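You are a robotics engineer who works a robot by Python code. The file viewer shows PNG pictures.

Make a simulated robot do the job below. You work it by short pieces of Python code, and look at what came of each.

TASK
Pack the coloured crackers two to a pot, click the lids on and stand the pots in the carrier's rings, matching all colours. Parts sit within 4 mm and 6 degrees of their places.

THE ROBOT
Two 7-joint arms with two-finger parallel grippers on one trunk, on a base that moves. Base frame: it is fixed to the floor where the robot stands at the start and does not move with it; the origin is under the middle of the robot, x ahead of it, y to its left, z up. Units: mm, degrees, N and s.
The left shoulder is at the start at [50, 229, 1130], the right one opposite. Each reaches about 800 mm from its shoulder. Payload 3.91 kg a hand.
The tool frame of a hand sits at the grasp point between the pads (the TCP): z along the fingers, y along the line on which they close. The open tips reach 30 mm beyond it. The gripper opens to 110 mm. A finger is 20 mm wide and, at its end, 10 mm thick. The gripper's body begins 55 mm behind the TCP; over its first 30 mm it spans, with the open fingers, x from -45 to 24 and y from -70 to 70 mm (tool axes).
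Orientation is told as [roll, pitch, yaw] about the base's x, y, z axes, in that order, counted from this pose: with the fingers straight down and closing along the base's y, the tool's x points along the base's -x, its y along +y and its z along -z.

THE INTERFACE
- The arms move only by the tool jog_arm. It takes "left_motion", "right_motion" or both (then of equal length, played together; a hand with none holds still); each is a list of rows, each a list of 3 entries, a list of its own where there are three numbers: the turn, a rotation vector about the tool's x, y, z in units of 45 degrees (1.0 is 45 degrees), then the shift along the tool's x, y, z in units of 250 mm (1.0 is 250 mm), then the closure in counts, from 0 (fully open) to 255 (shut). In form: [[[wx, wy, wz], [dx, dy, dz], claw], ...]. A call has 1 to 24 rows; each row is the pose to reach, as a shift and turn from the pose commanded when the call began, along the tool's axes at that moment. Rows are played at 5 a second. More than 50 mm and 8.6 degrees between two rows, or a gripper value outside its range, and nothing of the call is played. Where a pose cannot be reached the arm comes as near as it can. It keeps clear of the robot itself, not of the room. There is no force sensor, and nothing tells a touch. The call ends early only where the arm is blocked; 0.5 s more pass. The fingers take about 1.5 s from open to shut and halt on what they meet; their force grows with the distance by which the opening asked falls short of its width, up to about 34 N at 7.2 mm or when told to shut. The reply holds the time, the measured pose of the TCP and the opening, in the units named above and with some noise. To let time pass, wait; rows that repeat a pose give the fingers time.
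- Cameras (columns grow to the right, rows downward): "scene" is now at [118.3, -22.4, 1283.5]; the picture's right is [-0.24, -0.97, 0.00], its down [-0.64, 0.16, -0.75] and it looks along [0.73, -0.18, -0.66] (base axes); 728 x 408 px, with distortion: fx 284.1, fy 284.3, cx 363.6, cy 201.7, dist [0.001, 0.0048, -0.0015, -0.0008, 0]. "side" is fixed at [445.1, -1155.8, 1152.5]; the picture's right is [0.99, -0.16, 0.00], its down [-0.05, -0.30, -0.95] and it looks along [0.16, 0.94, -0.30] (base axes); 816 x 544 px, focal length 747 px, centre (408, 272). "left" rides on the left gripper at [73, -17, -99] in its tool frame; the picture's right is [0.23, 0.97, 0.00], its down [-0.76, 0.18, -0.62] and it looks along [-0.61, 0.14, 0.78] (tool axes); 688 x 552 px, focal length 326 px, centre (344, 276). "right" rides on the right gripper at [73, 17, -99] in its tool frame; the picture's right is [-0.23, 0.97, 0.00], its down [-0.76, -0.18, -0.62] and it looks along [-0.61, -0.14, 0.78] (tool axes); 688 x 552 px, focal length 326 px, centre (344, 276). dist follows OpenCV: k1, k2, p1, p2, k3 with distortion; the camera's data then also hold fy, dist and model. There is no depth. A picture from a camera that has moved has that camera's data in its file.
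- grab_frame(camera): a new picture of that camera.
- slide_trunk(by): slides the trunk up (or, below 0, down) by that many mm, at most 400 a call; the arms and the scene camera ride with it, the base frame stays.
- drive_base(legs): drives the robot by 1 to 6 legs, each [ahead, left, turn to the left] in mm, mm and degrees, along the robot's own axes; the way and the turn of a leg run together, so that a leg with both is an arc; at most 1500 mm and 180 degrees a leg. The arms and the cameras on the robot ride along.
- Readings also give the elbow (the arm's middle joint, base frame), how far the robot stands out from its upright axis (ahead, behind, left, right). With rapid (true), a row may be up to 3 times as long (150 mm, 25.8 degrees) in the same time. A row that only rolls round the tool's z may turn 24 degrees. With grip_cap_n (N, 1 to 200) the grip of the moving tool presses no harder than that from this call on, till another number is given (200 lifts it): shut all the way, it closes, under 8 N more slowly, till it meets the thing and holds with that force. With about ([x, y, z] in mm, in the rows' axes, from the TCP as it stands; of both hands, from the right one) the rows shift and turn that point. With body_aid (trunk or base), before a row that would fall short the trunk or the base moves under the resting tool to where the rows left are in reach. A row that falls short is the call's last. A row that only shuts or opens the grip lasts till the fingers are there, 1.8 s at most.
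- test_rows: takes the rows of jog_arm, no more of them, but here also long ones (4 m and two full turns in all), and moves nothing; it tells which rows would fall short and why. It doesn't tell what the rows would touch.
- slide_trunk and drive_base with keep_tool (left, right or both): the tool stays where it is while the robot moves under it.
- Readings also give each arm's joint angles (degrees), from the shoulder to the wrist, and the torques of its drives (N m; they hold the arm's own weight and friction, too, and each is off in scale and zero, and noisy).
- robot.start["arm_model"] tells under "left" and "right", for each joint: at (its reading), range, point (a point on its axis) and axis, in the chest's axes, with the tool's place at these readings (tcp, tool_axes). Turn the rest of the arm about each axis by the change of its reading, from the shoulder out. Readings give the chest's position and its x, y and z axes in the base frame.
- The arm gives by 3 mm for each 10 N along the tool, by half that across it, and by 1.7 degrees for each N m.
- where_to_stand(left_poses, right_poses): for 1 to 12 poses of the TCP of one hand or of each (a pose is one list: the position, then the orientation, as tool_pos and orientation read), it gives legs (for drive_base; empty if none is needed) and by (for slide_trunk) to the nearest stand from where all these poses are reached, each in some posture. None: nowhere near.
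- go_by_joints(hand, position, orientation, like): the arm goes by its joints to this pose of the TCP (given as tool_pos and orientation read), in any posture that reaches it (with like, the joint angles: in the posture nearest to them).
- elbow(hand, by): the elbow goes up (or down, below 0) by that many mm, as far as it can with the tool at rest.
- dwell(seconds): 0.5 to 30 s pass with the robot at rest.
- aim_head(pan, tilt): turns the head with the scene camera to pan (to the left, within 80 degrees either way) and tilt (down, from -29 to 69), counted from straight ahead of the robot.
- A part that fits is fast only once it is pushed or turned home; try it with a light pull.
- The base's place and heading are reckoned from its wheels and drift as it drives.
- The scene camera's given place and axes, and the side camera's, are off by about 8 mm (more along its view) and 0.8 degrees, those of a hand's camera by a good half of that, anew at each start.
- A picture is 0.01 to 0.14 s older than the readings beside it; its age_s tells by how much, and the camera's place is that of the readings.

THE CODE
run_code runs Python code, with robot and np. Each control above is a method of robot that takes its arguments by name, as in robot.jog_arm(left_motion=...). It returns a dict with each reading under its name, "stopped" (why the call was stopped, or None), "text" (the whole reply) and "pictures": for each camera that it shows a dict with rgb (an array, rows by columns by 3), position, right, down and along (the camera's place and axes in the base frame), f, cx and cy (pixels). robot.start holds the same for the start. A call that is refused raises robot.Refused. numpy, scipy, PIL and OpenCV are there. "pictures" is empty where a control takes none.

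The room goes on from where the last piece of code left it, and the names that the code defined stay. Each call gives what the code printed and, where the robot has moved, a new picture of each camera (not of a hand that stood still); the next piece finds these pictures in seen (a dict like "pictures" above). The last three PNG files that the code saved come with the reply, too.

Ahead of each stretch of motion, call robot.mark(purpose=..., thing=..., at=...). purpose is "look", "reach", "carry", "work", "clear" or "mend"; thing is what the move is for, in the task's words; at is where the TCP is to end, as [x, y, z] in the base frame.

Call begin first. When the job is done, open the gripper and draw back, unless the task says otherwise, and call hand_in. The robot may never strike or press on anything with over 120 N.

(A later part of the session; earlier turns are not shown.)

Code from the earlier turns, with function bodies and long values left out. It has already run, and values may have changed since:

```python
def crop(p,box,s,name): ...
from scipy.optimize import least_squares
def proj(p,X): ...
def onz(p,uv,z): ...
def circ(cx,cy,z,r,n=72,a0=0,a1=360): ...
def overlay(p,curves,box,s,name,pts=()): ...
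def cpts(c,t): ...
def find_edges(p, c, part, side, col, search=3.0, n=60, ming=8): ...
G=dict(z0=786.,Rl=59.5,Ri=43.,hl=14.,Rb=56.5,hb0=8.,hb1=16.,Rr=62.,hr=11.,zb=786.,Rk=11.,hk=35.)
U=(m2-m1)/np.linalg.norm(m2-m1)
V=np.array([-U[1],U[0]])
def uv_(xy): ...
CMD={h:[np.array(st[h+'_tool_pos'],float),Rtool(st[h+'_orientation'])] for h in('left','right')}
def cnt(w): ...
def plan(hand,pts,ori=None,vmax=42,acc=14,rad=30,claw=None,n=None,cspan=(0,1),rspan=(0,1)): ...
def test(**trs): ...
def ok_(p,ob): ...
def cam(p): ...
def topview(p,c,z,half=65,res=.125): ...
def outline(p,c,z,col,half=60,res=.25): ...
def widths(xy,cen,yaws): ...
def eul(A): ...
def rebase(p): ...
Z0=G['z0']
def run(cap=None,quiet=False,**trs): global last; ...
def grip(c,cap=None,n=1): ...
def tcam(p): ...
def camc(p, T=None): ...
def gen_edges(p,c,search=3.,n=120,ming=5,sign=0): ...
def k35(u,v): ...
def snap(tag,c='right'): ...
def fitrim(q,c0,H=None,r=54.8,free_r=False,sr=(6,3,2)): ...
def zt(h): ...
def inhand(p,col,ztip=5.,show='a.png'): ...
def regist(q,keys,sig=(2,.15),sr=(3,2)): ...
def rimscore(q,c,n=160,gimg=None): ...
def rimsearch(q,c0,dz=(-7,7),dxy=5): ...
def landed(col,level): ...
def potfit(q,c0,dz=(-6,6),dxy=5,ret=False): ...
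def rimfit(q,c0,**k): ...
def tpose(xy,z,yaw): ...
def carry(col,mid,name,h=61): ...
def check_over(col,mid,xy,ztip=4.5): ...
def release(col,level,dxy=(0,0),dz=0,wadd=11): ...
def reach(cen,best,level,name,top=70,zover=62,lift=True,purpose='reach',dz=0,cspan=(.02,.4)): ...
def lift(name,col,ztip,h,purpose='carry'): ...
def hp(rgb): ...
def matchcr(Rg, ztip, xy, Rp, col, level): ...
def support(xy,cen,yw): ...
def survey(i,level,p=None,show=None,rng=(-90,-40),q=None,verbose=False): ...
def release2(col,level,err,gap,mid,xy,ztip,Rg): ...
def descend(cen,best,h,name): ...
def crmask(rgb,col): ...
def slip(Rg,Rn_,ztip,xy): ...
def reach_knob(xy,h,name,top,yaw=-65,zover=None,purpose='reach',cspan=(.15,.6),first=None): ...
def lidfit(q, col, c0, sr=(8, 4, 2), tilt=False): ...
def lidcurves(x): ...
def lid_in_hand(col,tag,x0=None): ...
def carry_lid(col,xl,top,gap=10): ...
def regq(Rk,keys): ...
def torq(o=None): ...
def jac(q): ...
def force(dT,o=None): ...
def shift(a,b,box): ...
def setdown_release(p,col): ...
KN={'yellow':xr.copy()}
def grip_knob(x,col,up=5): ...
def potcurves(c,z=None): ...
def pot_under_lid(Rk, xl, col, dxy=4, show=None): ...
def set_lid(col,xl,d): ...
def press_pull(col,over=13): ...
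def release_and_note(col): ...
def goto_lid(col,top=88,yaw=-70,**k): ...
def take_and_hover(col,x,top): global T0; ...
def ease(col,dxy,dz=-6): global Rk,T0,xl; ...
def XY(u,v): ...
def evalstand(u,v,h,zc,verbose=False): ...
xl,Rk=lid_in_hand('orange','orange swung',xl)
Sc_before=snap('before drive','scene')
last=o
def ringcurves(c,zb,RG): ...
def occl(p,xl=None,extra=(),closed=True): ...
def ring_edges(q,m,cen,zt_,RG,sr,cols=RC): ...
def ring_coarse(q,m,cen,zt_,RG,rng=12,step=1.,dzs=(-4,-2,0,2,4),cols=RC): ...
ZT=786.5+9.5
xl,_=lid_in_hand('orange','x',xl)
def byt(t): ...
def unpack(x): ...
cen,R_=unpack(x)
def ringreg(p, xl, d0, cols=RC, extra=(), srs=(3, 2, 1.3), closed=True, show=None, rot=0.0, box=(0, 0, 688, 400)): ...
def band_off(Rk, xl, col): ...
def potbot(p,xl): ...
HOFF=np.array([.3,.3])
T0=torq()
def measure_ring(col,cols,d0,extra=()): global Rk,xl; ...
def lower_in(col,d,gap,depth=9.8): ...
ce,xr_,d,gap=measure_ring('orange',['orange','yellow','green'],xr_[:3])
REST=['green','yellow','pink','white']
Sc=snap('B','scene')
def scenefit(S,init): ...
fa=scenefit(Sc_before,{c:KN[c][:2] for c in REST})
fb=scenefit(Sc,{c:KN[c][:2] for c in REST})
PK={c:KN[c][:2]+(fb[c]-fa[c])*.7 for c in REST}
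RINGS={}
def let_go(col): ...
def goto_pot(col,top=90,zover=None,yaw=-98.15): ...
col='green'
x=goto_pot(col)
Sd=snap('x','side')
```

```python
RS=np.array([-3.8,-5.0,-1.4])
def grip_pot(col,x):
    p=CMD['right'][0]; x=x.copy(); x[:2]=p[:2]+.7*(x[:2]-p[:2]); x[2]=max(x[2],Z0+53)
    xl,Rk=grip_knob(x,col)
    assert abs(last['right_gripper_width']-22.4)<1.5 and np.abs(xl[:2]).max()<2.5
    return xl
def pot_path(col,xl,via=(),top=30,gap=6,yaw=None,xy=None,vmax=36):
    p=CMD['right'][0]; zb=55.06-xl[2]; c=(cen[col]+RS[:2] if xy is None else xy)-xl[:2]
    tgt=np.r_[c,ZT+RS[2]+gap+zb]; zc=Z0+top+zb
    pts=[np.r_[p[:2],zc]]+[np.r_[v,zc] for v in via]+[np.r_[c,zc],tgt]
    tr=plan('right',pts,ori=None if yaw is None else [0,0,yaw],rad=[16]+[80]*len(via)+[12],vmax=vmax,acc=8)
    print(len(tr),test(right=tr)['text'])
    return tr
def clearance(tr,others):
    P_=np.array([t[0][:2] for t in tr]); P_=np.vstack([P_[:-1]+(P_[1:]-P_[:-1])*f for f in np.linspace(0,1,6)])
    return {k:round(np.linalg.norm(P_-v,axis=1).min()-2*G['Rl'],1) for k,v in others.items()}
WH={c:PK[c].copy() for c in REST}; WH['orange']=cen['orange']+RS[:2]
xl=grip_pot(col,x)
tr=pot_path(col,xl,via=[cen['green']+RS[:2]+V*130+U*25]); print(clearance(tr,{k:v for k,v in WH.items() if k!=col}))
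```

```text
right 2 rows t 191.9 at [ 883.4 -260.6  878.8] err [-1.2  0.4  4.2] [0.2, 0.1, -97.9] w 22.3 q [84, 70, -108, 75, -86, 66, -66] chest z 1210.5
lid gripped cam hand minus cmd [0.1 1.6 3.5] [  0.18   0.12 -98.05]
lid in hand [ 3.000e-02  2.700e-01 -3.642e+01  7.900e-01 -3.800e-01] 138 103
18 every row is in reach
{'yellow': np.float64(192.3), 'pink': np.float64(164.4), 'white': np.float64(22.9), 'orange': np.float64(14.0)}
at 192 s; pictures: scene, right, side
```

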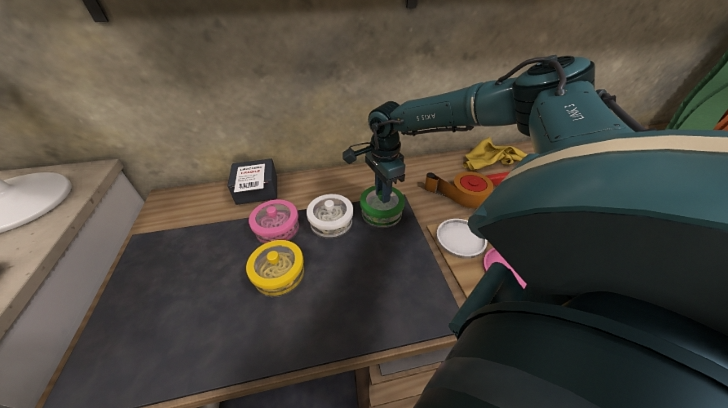

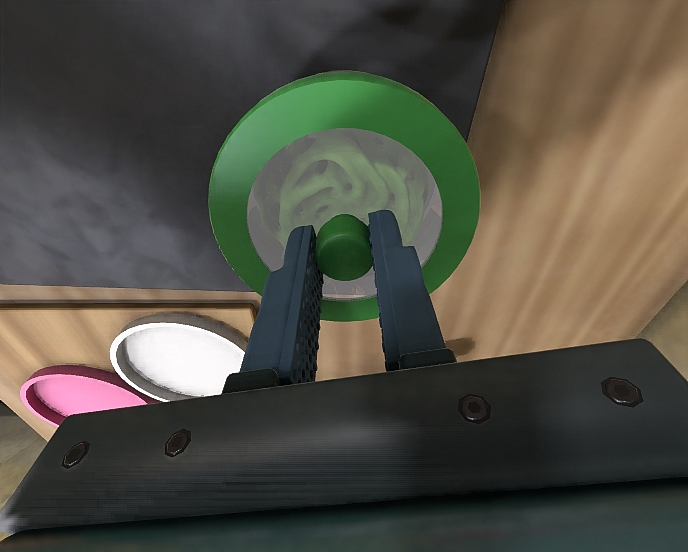

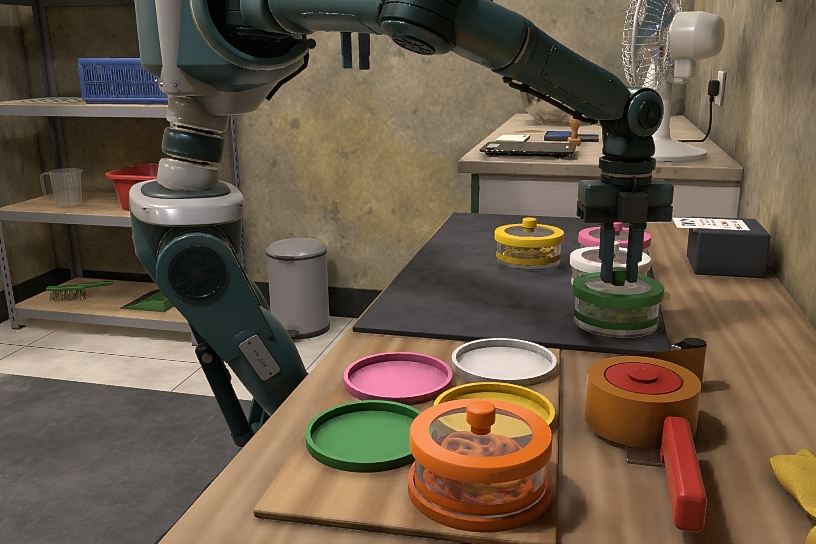

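```python
def carry_pot(col,tr):
    global T0
    robot.mark(purpose='carry',thing=col+' pot',at=(tr[-1][0]-[0,0,15]).tolist()); run(right=tr); T0=torq()
carry_pot(col,tr)
ce,xr_,d,gap=measure_ring(col,['green','pink','yellow'],RS)
```

```text
right 18 rows t 196.0 at [ 519.3 -511.9  893.5] err [-1.2 -2.2  1.4] [0.2, 0.1, -97.9] w 22.3 q [88, 131, -114, 86, -87, 65, -116] chest z 1212.7
green over ring cam hand minus cmd [0.1 0.8 0.2] [  0.19   0.16 -97.85]
lid in hand [ 6.000e-02 -1.000e-02 -3.687e+01  2.100e-01  1.600e-01] 133 98
rings shift [-2.85 -4.92 -1.35 -0.  ] 170 inliers 169 {'green': 54, 'pink': 1, 'yellow': 115}
ring minus lid [0.92 0.36] gap 5.5
at 196 s; pictures: scene, right, side, a.png, b.png
```

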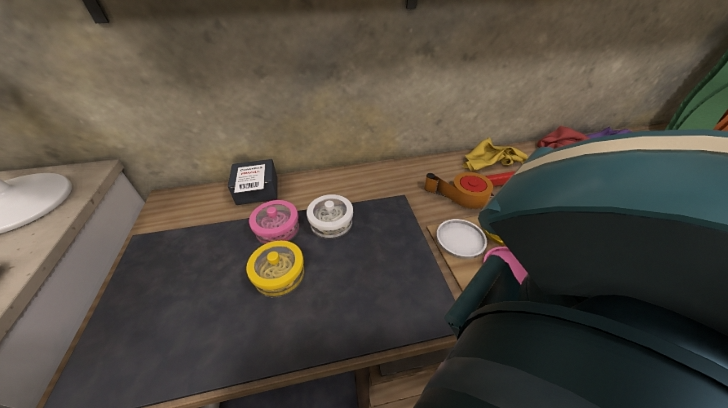

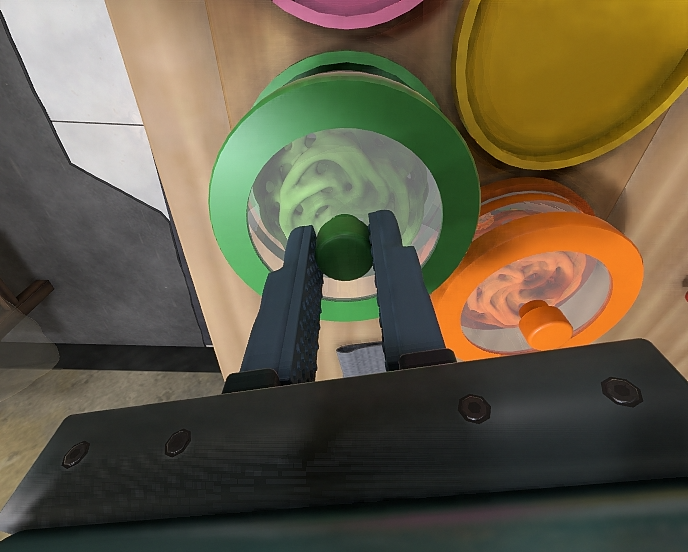

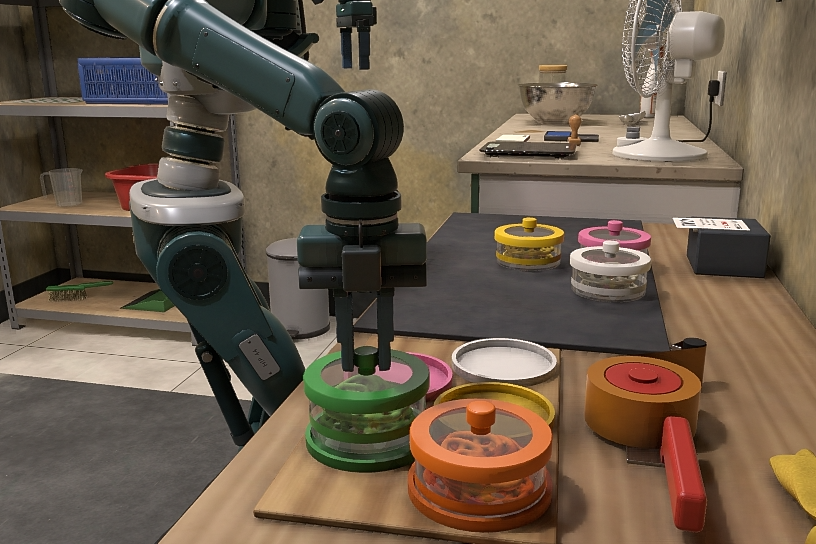

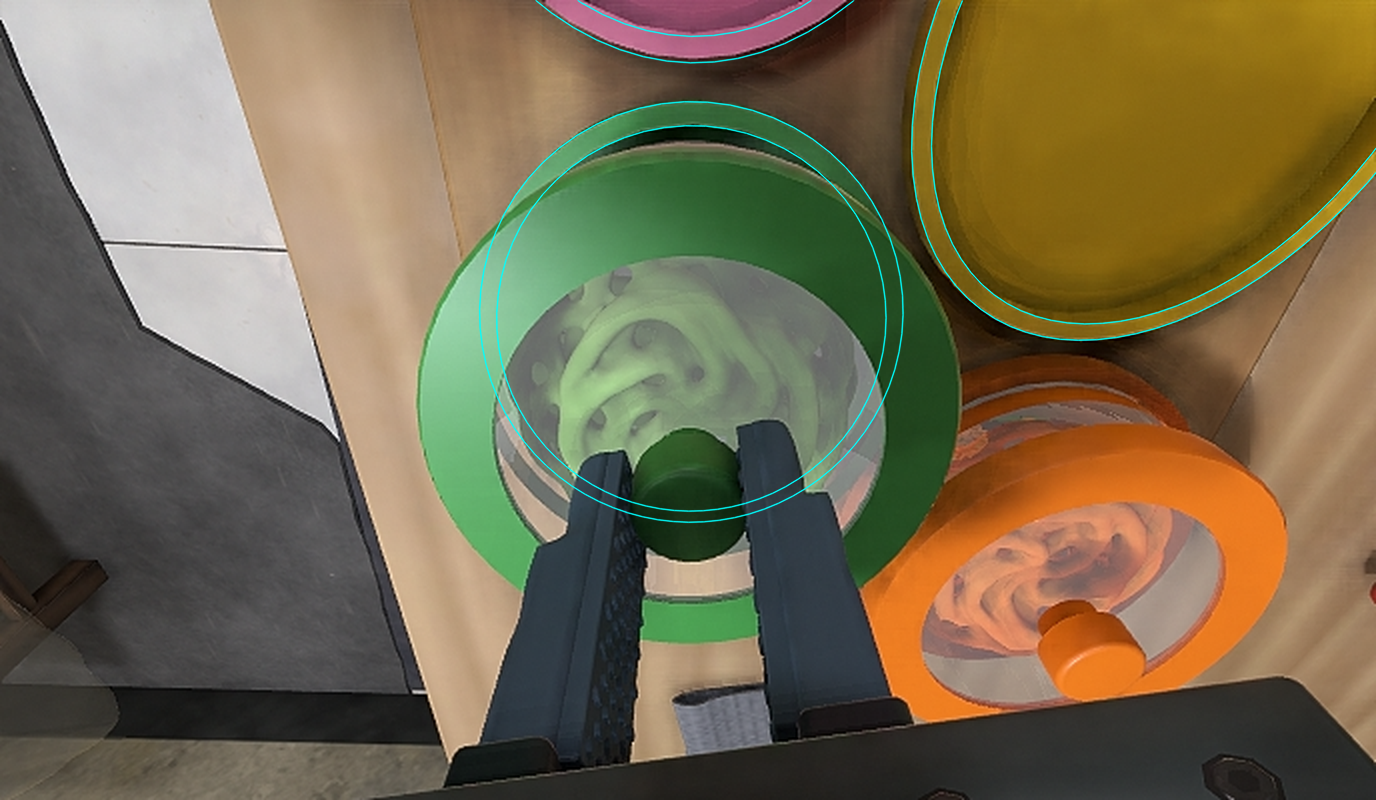

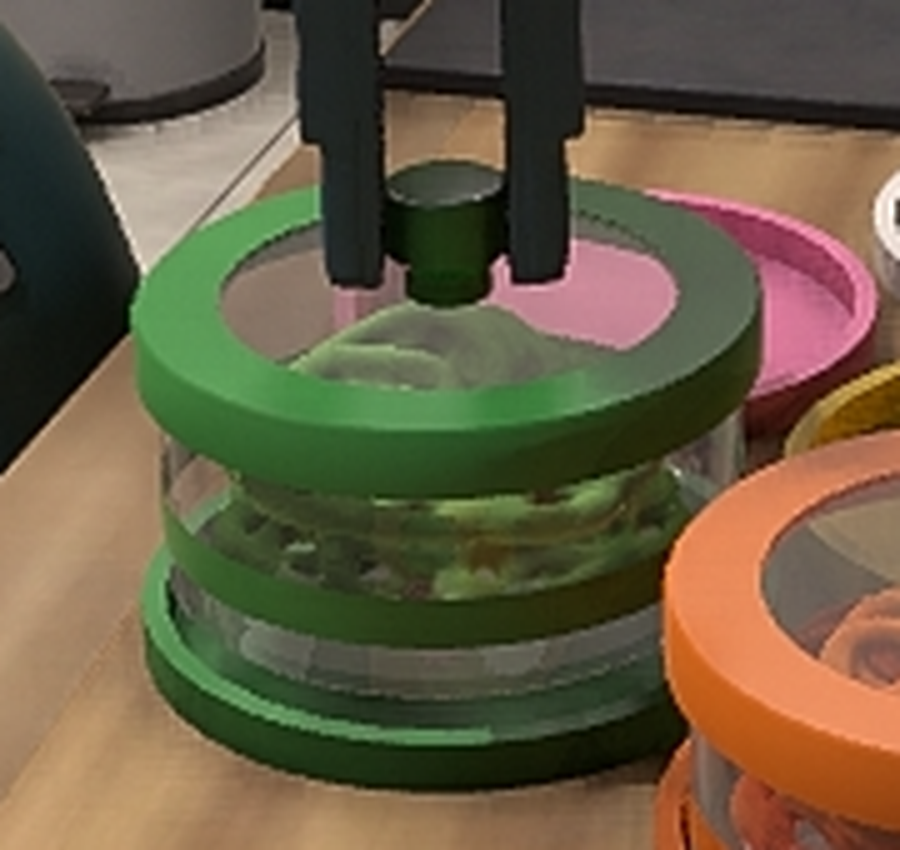

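```python
xl[2]=-36.5
lower_in(col,np.array([.4,-.2]),gap+.3,depth=9.3)
ce,xr_,d,gap=measure_ring(col,['green','yellow'],RS+[0,0,-1])
```

```text
right 4 rows t 197.0 at [ 520.1 -512.2  877.9] err [-0.8 -2.3  0.9] [0.1, 0.1, -98.0] w 22.3 q [90, 130, -116, 85, -87, 64, -116] chest z 1210.6
give -0.5 force 1.0
green over ring cam hand minus cmd [ 1.  -0.9  0.7] [  0.12   0.12 -97.94]
lid in hand [-6.000e-02  8.000e-02 -3.665e+01  2.400e-01 -1.000e-02] 129 97
rings shift [-2.76 -4.56 -1.46 -0.04] 159 inliers 159 {'green': 53, 'yellow': 106}
ring minus lid [0.7  0.89] gap -9.3
at 197 s; pictures: scene, right, side, a.png, b.png
```

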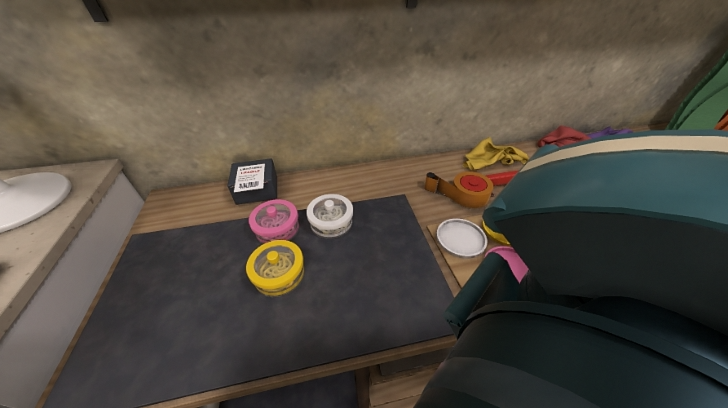

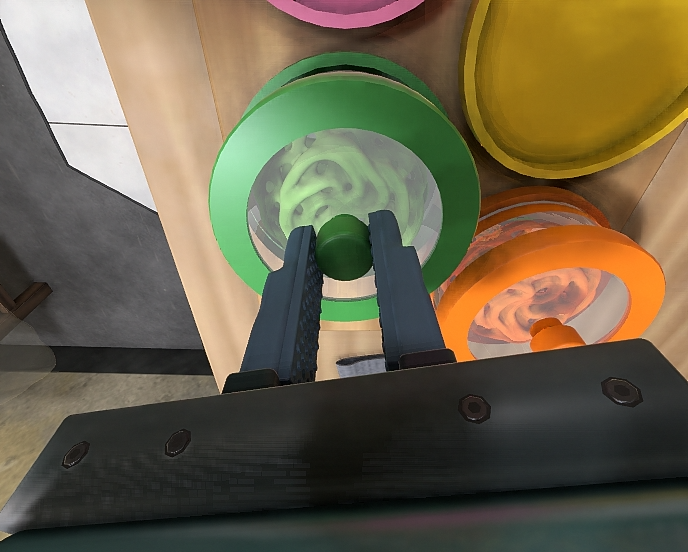

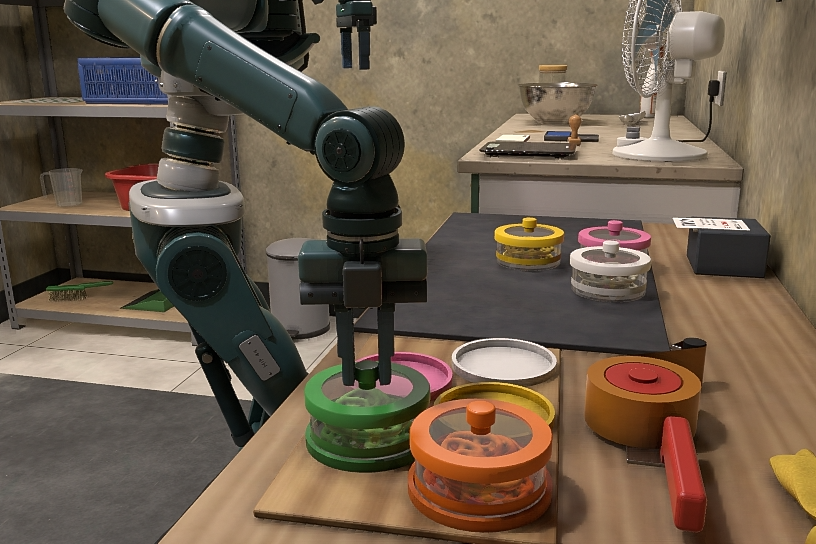

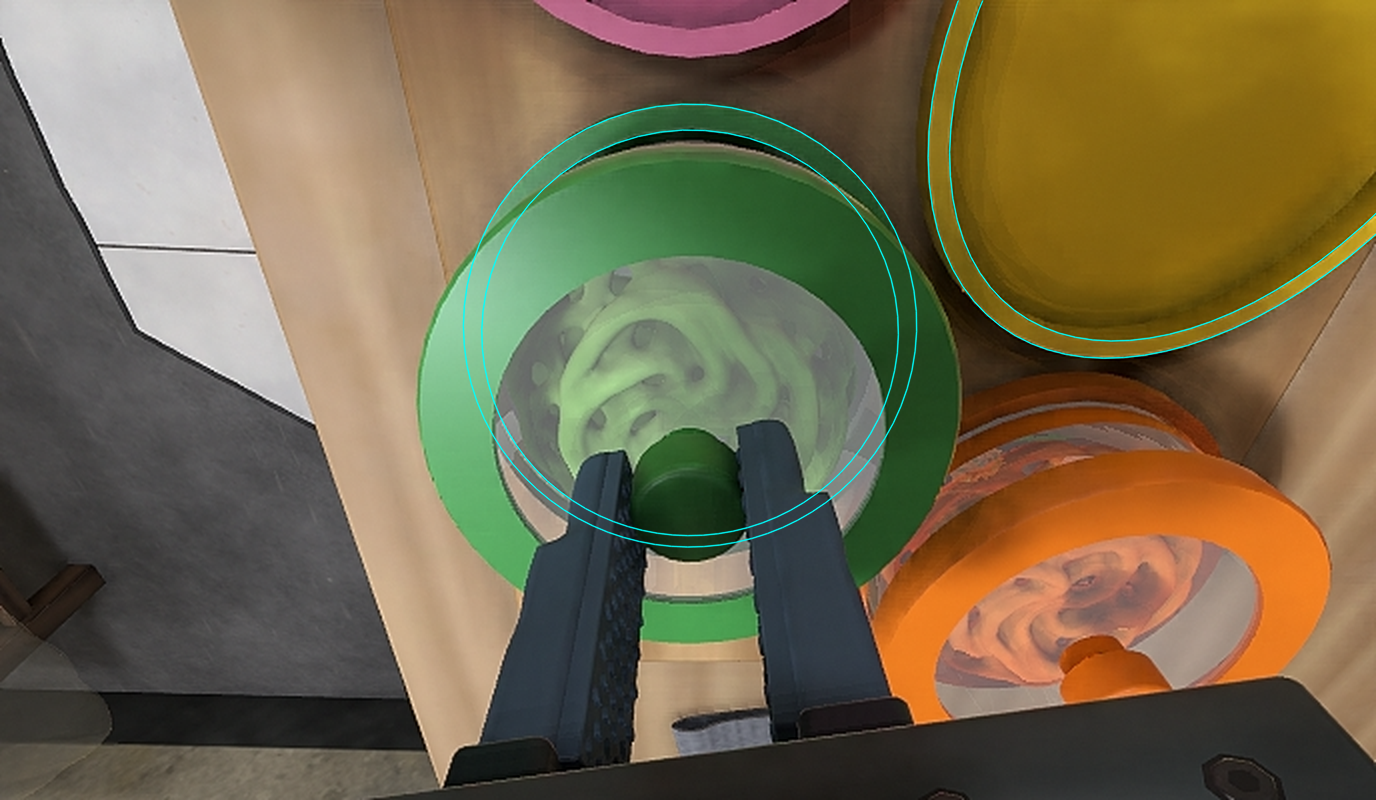

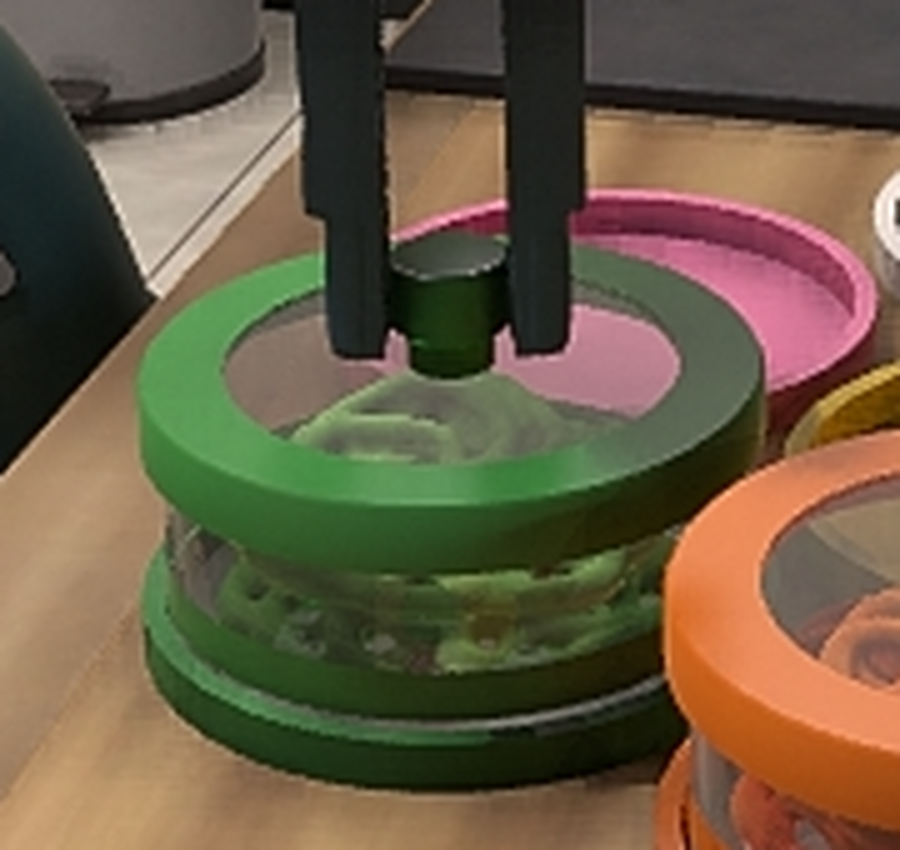

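```python
let_go('green'); WH['green']=ce['green'].copy()
col='yellow'; x=goto_pot(col)
Sd=snap('x','side'); crop(Sd,(290,325,580,544),4,'b.png')
```

```text
right 1 rows t 197.5 at [ 520.2 -512.2  877.9] err [-0.7 -2.3  0.9] [0.2, 0.1, -97.9] w 42.4 q [90, 130, -116, 85, -87, 64, -116] chest z 1210.6
green stood cam hand minus cmd [ 1.1 -0.9  0.7] [  0.13   0.1  -97.93]
lid after release [520.84, -509.72, 840.65, 0.48, 0.05] minus ring [-0.72 -0.81] top above ring top 46.1
right 20 rows t 202.0 at [860.5  46.8 881.6] err [-2.4 -0.3  6. ] [0.1, 0.1, -97.9] w 42.4 q [83, 40, -106, 90, -96, 69, -19] chest z 1213.6
yellow pot knob cam hand minus cmd [-0.8  1.   5. ] [ 7.000e-02  6.000e-02 -9.796e+01]
[865.2, 47.64, 837.91, 0.75, -0.0] 126 108 d [2.28 0.49] 51.277697921502295
at 202 s; pictures: scene, right, side, a.png, b.png
```

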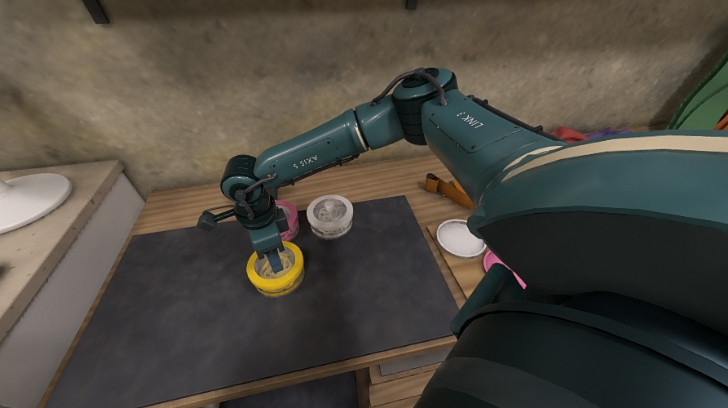

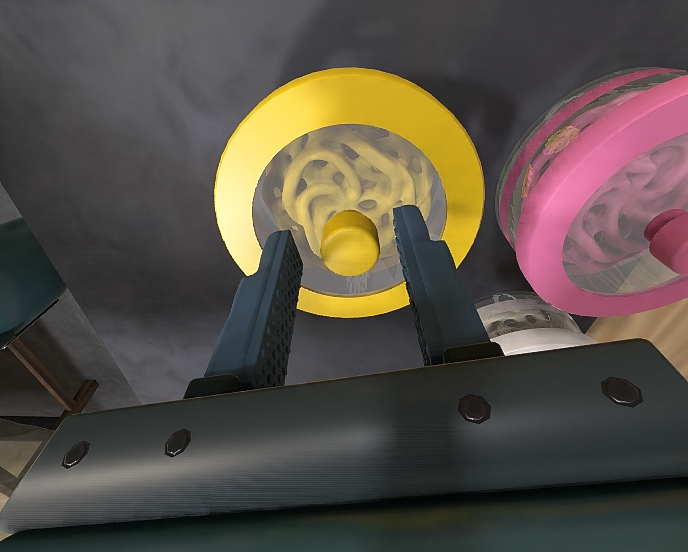

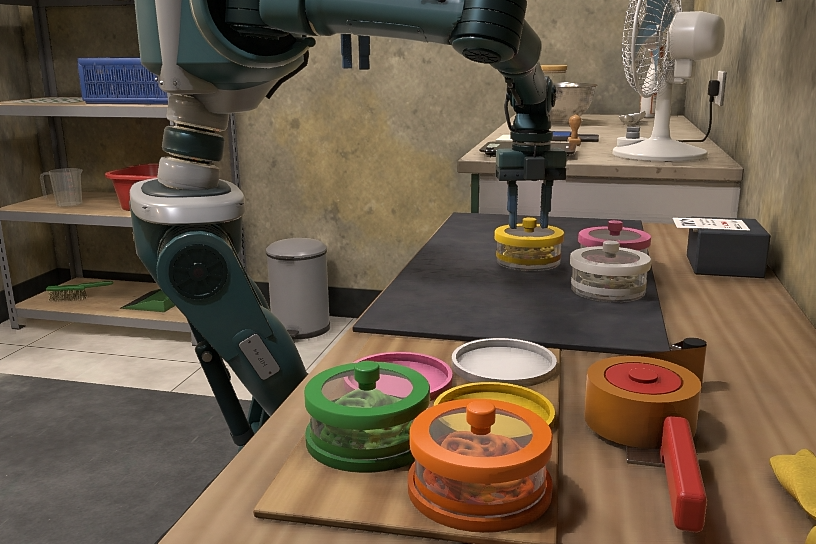

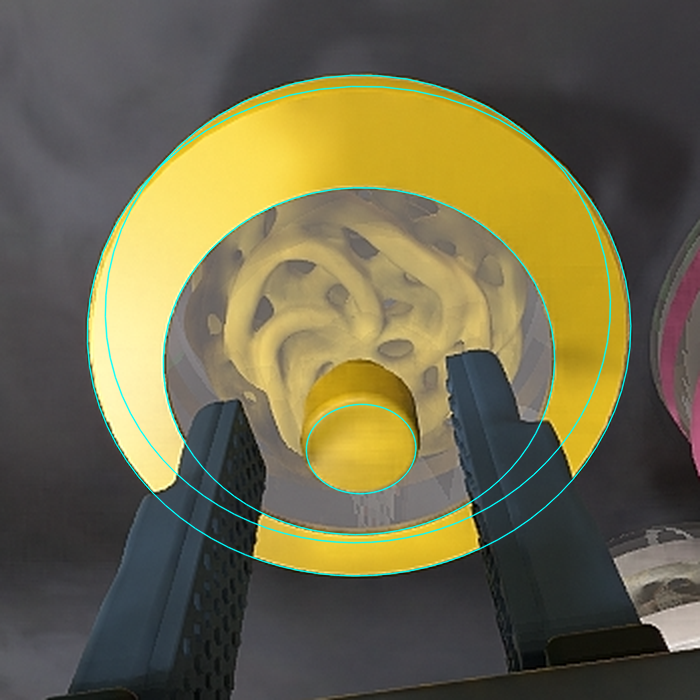

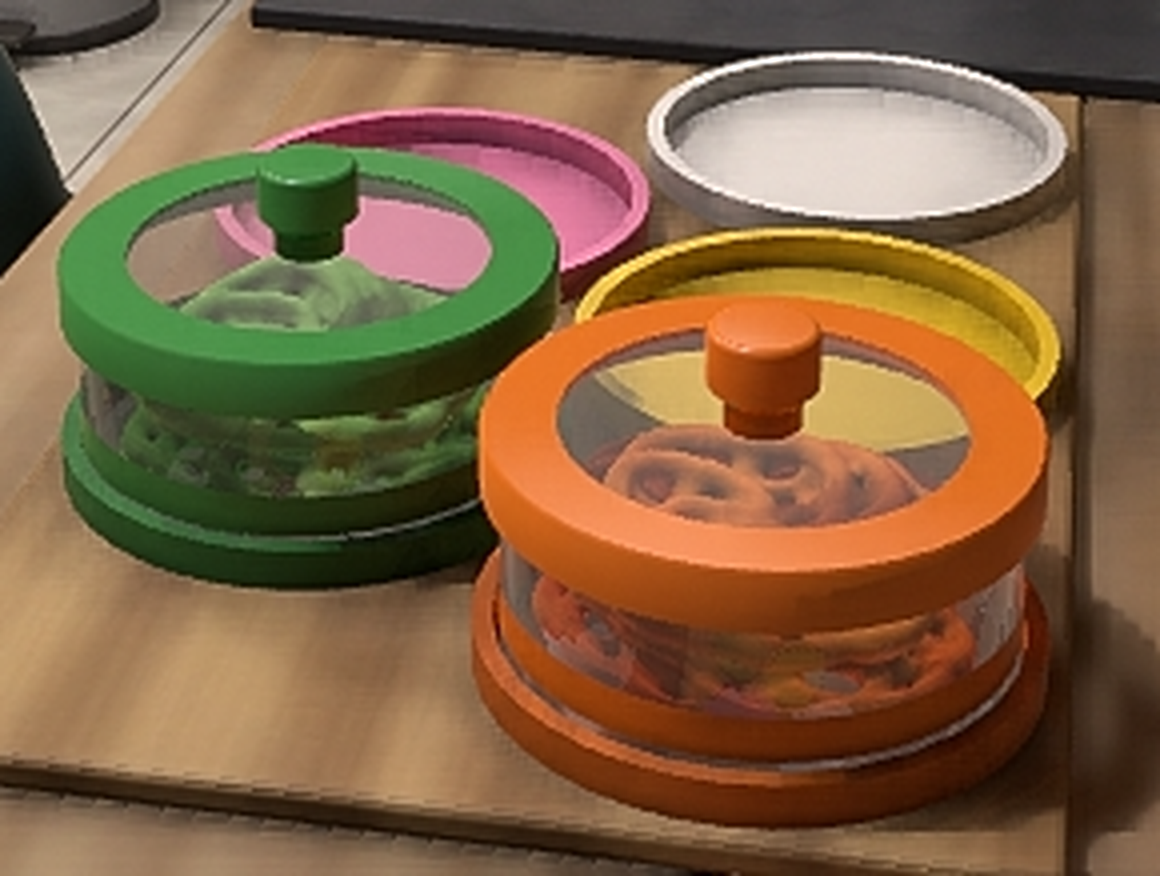

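```python
x[2]=Z0+52.; 
def grip_pot(col,x):
    p=CMD['right'][0]; x=x.copy(); x[:2]=p[:2]+.7*(x[:2]-p[:2]); x[2]=max(x[2],Z0+52)
    xl,Rk=grip_knob(x,col)
    assert abs(last['right_gripper_width']-22.4)<1.5 and np.abs(xl[:2]).max()<2.5
    return xl
xl=grip_pot(col,x)
RS=np.array([-3.2,-4.8,-1.4])
tr=pot_path(col,xl,via=[XY(188,220)],vmax=40); cl=clearance(tr,{k:v for k,v in WH.items() if k!=col}); print(cl)
assert min(cl.values())>11 and test(right=tr)['text'].startswith('every')
carry_pot(col,tr)
ce,xr_,d,gap=measure_ring(col,['yellow','white'],RS)
```

```text
right 2 rows t 202.9 at [862.5  47.3 877.9] err [-2.  -0.2  4.3] [0.1, 0.1, -98.0] w 22.2 q [83, 40, -106, 89, -96, 69, -19] chest z 1213.6
lid gripped cam hand minus cmd [-0.4  1.1  4.4] [ 3.000e-02  0.000e+00 -9.792e+01]
lid in hand [ -0.05   0.19 -35.66   0.63   0.  ] 126 102
20 every row is in reach
{'green': np.float64(13.7), 'pink': np.float64(23.9), 'white': np.float64(30.2), 'orange': np.float64(13.8)}
right 20 rows t 207.4 at [ 649.5 -490.6  894.2] err [-0.8 -1.7  2.9] [0.2, 0.1, -97.9] w 22.1 q [90, 112, -114, 80, -86, 67, -103] chest z 1207.8
yellow over ring cam hand minus cmd [ 1.7 -1.6  1.6] [ 1.300e-01  6.000e-02 -9.795e+01]
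lid in hand [  0.     0.07 -35.97   0.42   0.11] 131 104
rings shift [-3.67 -4.   -1.98  0.01] 84 inliers 81 {'yellow': 51, 'white': 33}
ring minus lid [-0.51  0.94] gap 6.3
at 207 s; pictures: scene, right, side, a.png, b.png
```

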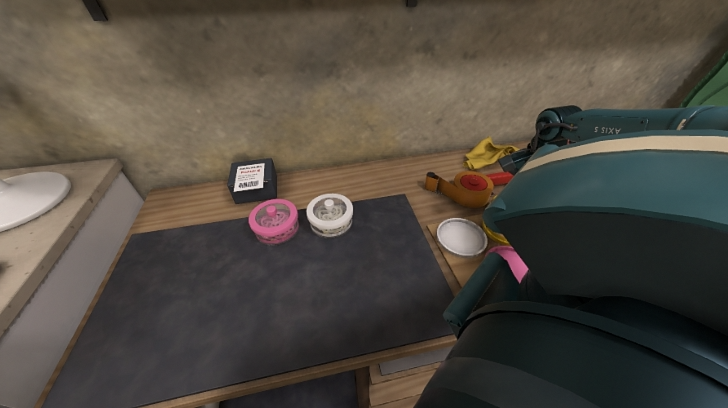

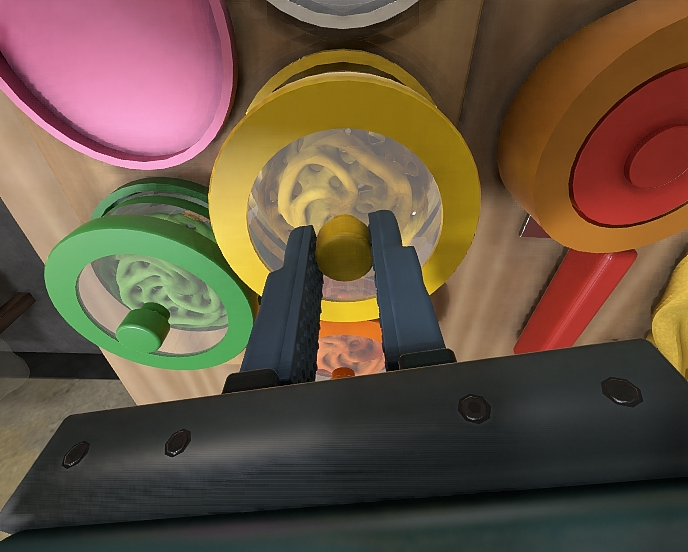

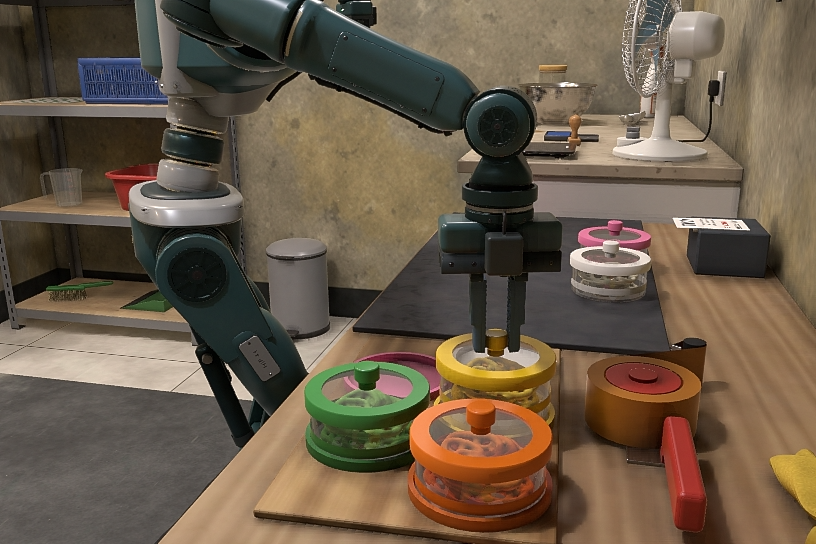

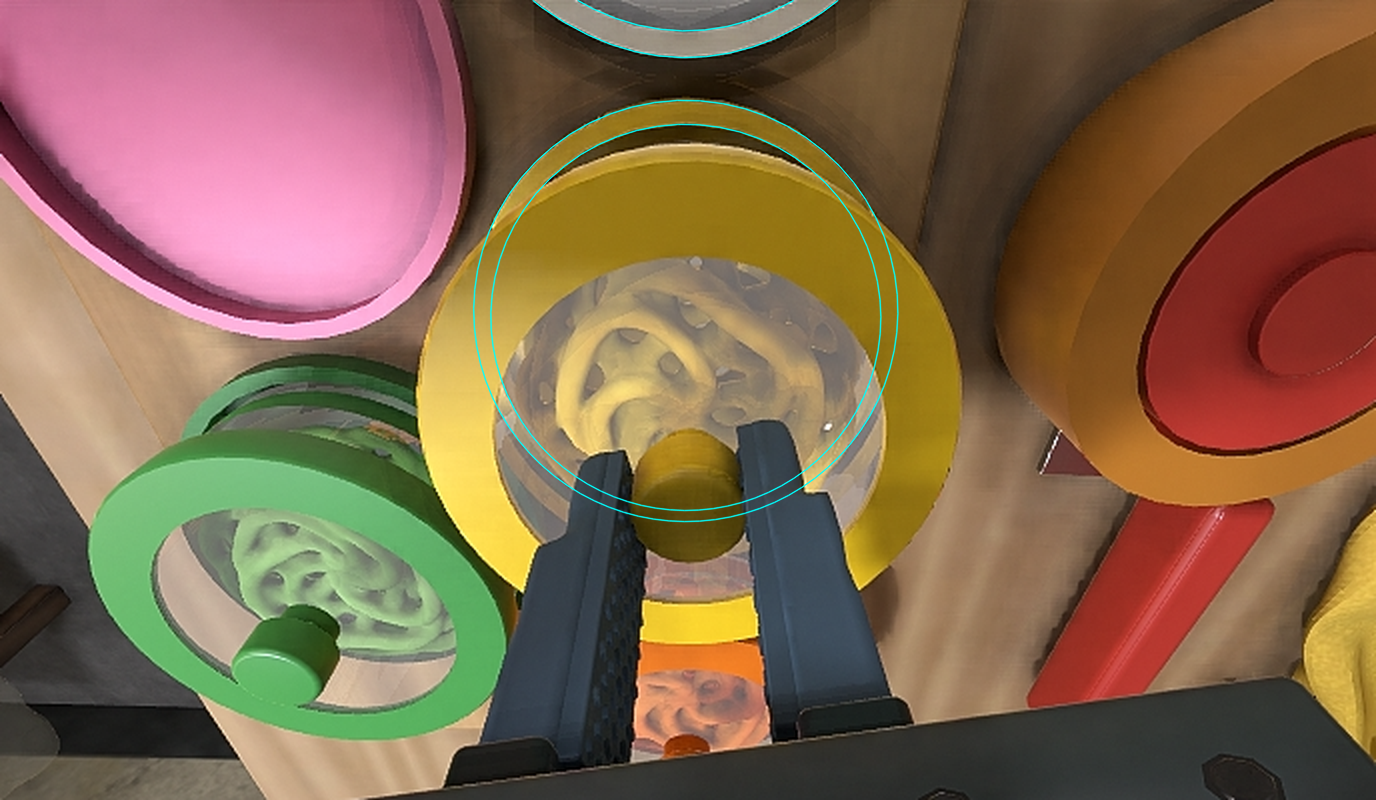

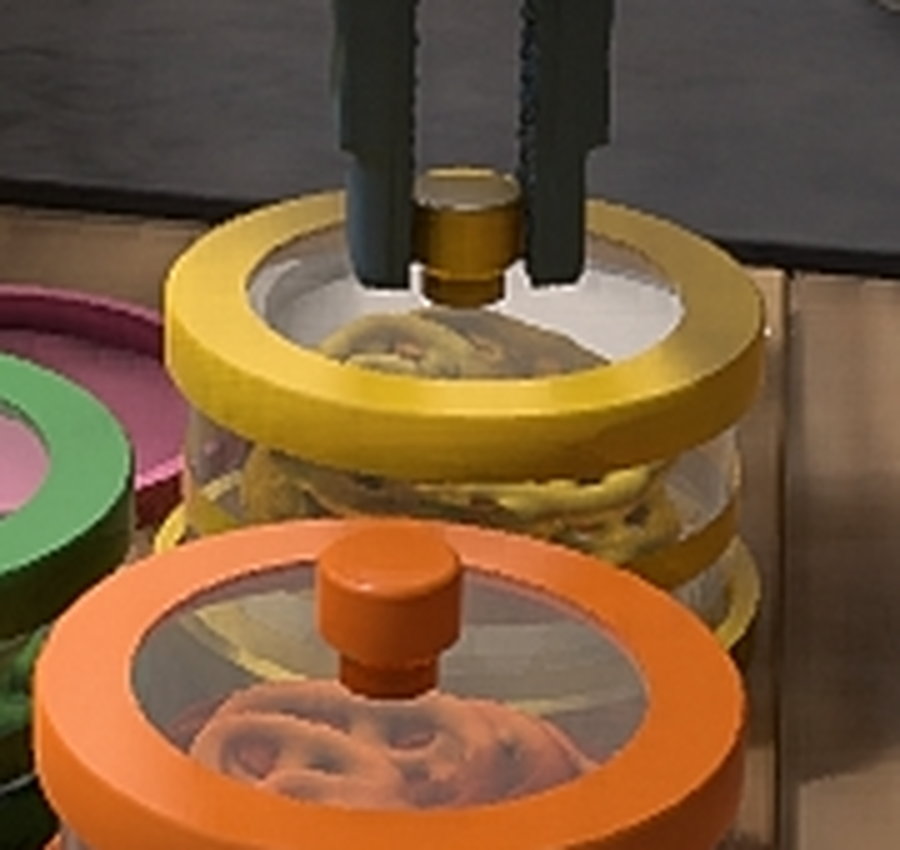

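```python
cp,xp=ringreg(Rk,xl,xr_[:3],cols=['pink']); print('pink ring correction',(cp['pink']-ce['pink']).round(2),xp[2]-xr_[2])
lower_in(col,np.array([-.5,.6]),gap,depth=9.6)
ce,xr_,d,gap=measure_ring(col,['yellow','white','pink'],xr_[:3])
```

```text
rings shift [-3.47 -3.26 -1.96 -0.  ] 112 inliers 114 {'pink': 112}
pink ring correction [0.21 0.74] 0.024304795588164785
right 4 rows t 208.5 at [ 651.4 -489.3  878.3] err [ 1.6 -1.   2.9] [0.1, 0.1, -97.9] w 22.1 q [90, 111, -117, 79, -84, 64, -103] chest z 1207.8
give -0.0 force 2.3
yellow over ring cam hand minus cmd [2.5 0.8 2.7] [ 1.300e-01  2.000e-02 -9.797e+01]
lid in hand [ -0.04  -0.09 -36.26   0.06   0.17] 131 100
rings shift [-4.33 -4.98 -2.96 -0.3 ] 164 inliers 154 {'yellow': 25, 'white': 35, 'pink': 104}
ring minus lid [-0.72 -0.72] gap -8.9
at 209 s; pictures: scene, right, side, a.png, b.png
```

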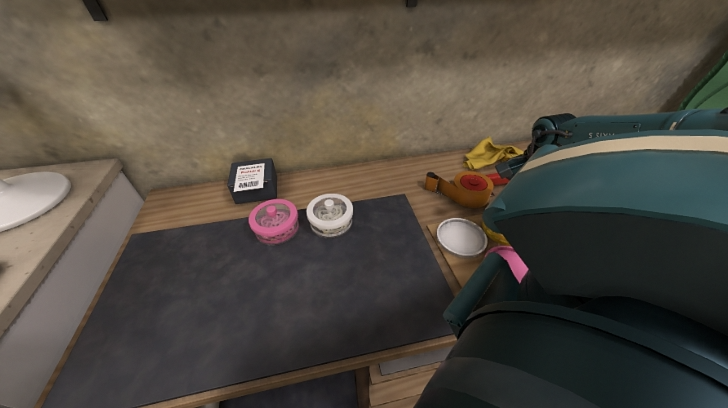

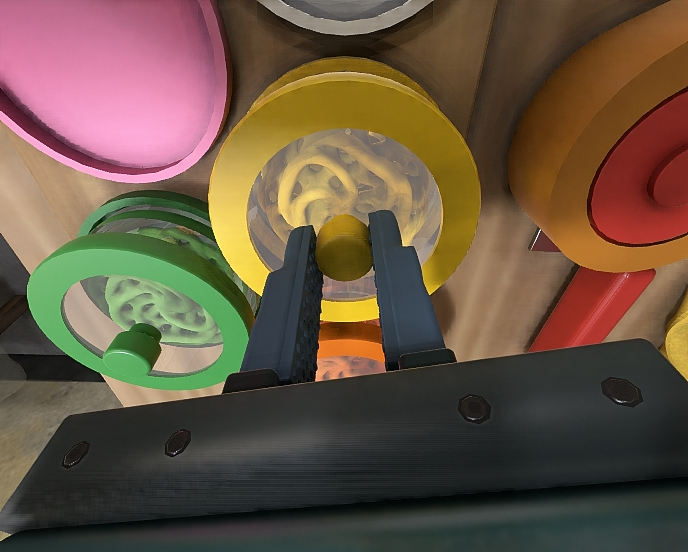

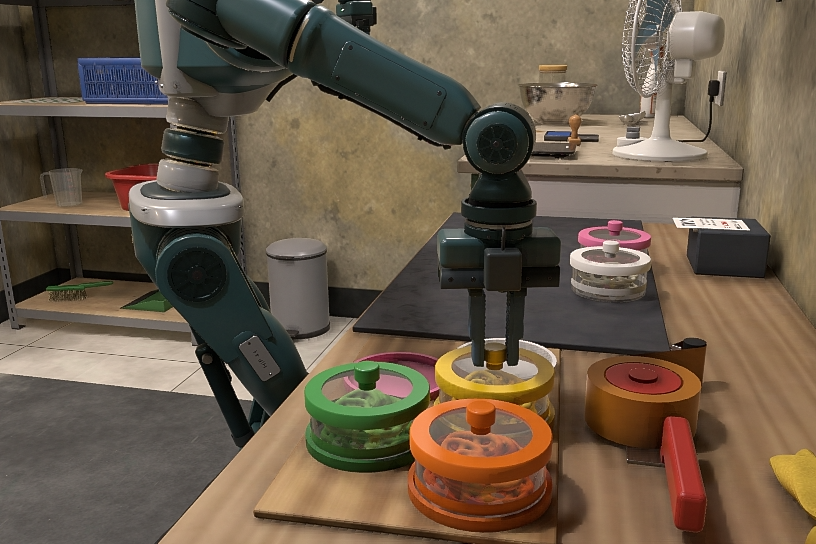

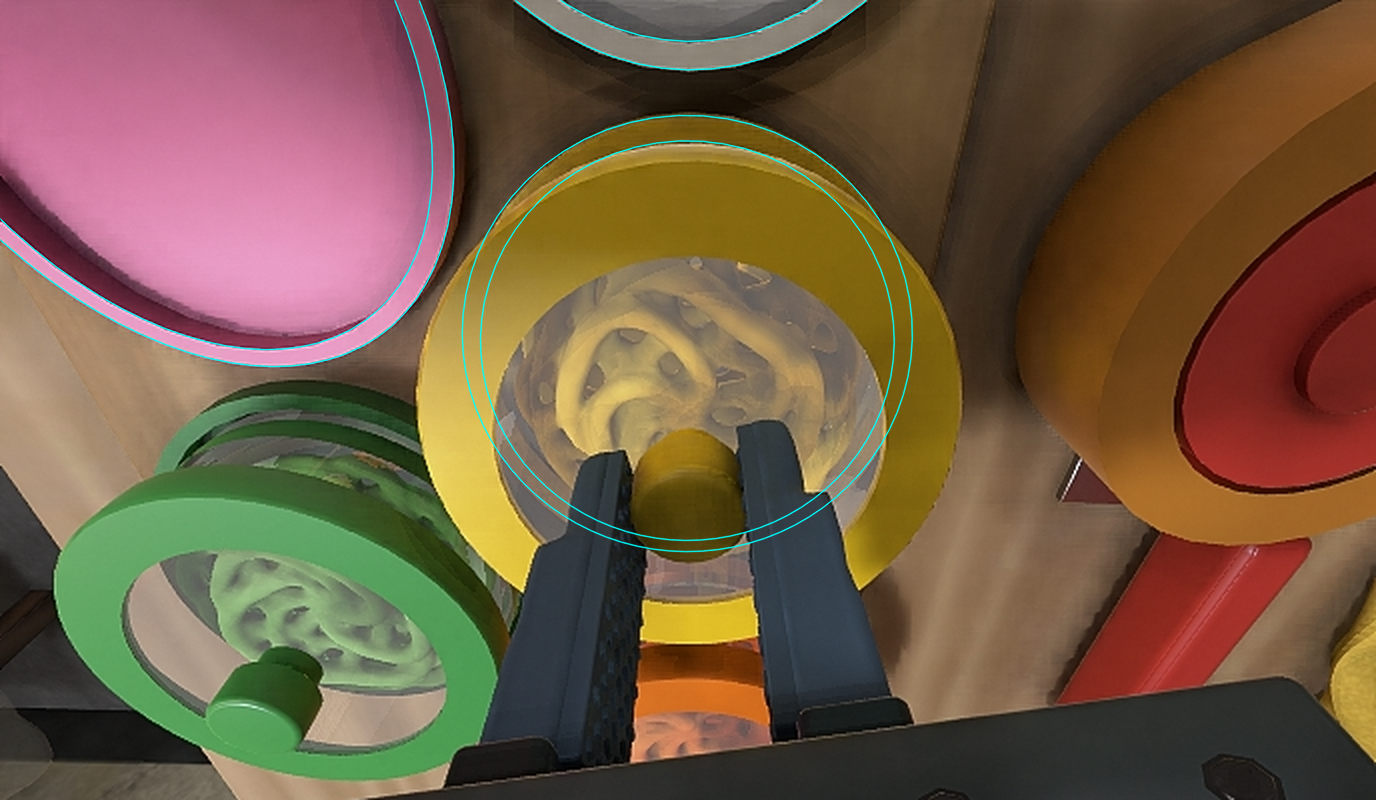

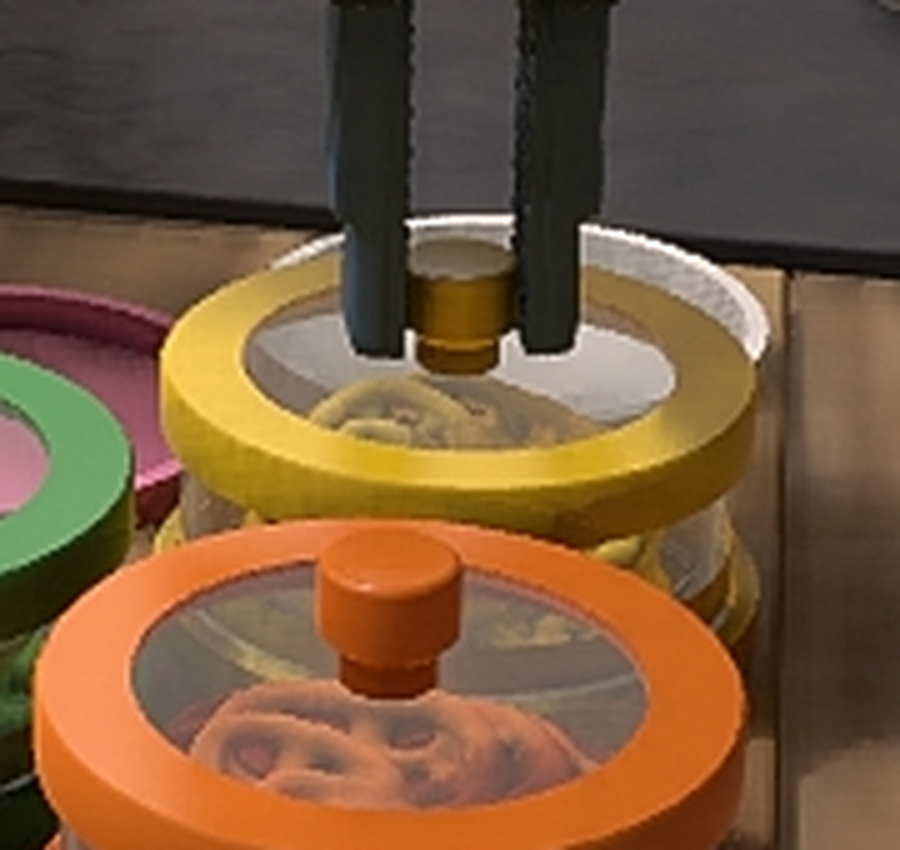

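```python
cen['pink']=cen['pink']+[.2,.7]
let_go('yellow'); WH['yellow']=ce['yellow'].copy()
col='pink'; x=goto_pot(col,top=92)
```

```text
right 1 rows t 209.3 at [ 649.4 -489.   878.1] err [-0.4 -0.7  2.7] [0.1, 0.1, -97.9] w 42.1 q [90, 111, -117, 79, -84, 64, -103] chest z 1207.8
yellow stood cam hand minus cmd [2.3 0.2 1.6] [ 1.400e-01  4.000e-02 -9.795e+01]
lid after release [649.6, -488.41, 840.48, 0.19, 0.01] minus ring [0.6  0.68] top above ring top 47.4
right 19 rows t 213.5 at [993.5  -1.1 880.5] err [-2.2  1.7  4.9] [0.0, 0.2, -97.9] w 42.1 q [82, 27, -104, 46, -82, 72, -52] chest z 1208.9
pink pot knob cam hand minus cmd [-1.3  4.2  3.3] [-3.000e-02  7.000e-02 -9.792e+01]
[997.63, -4.6, 837.58, 0.01, 0.0] 135 85 d [ 1.97 -1.79] 50.94824046183294
at 214 s; pictures: scene, right, side, a.png
```

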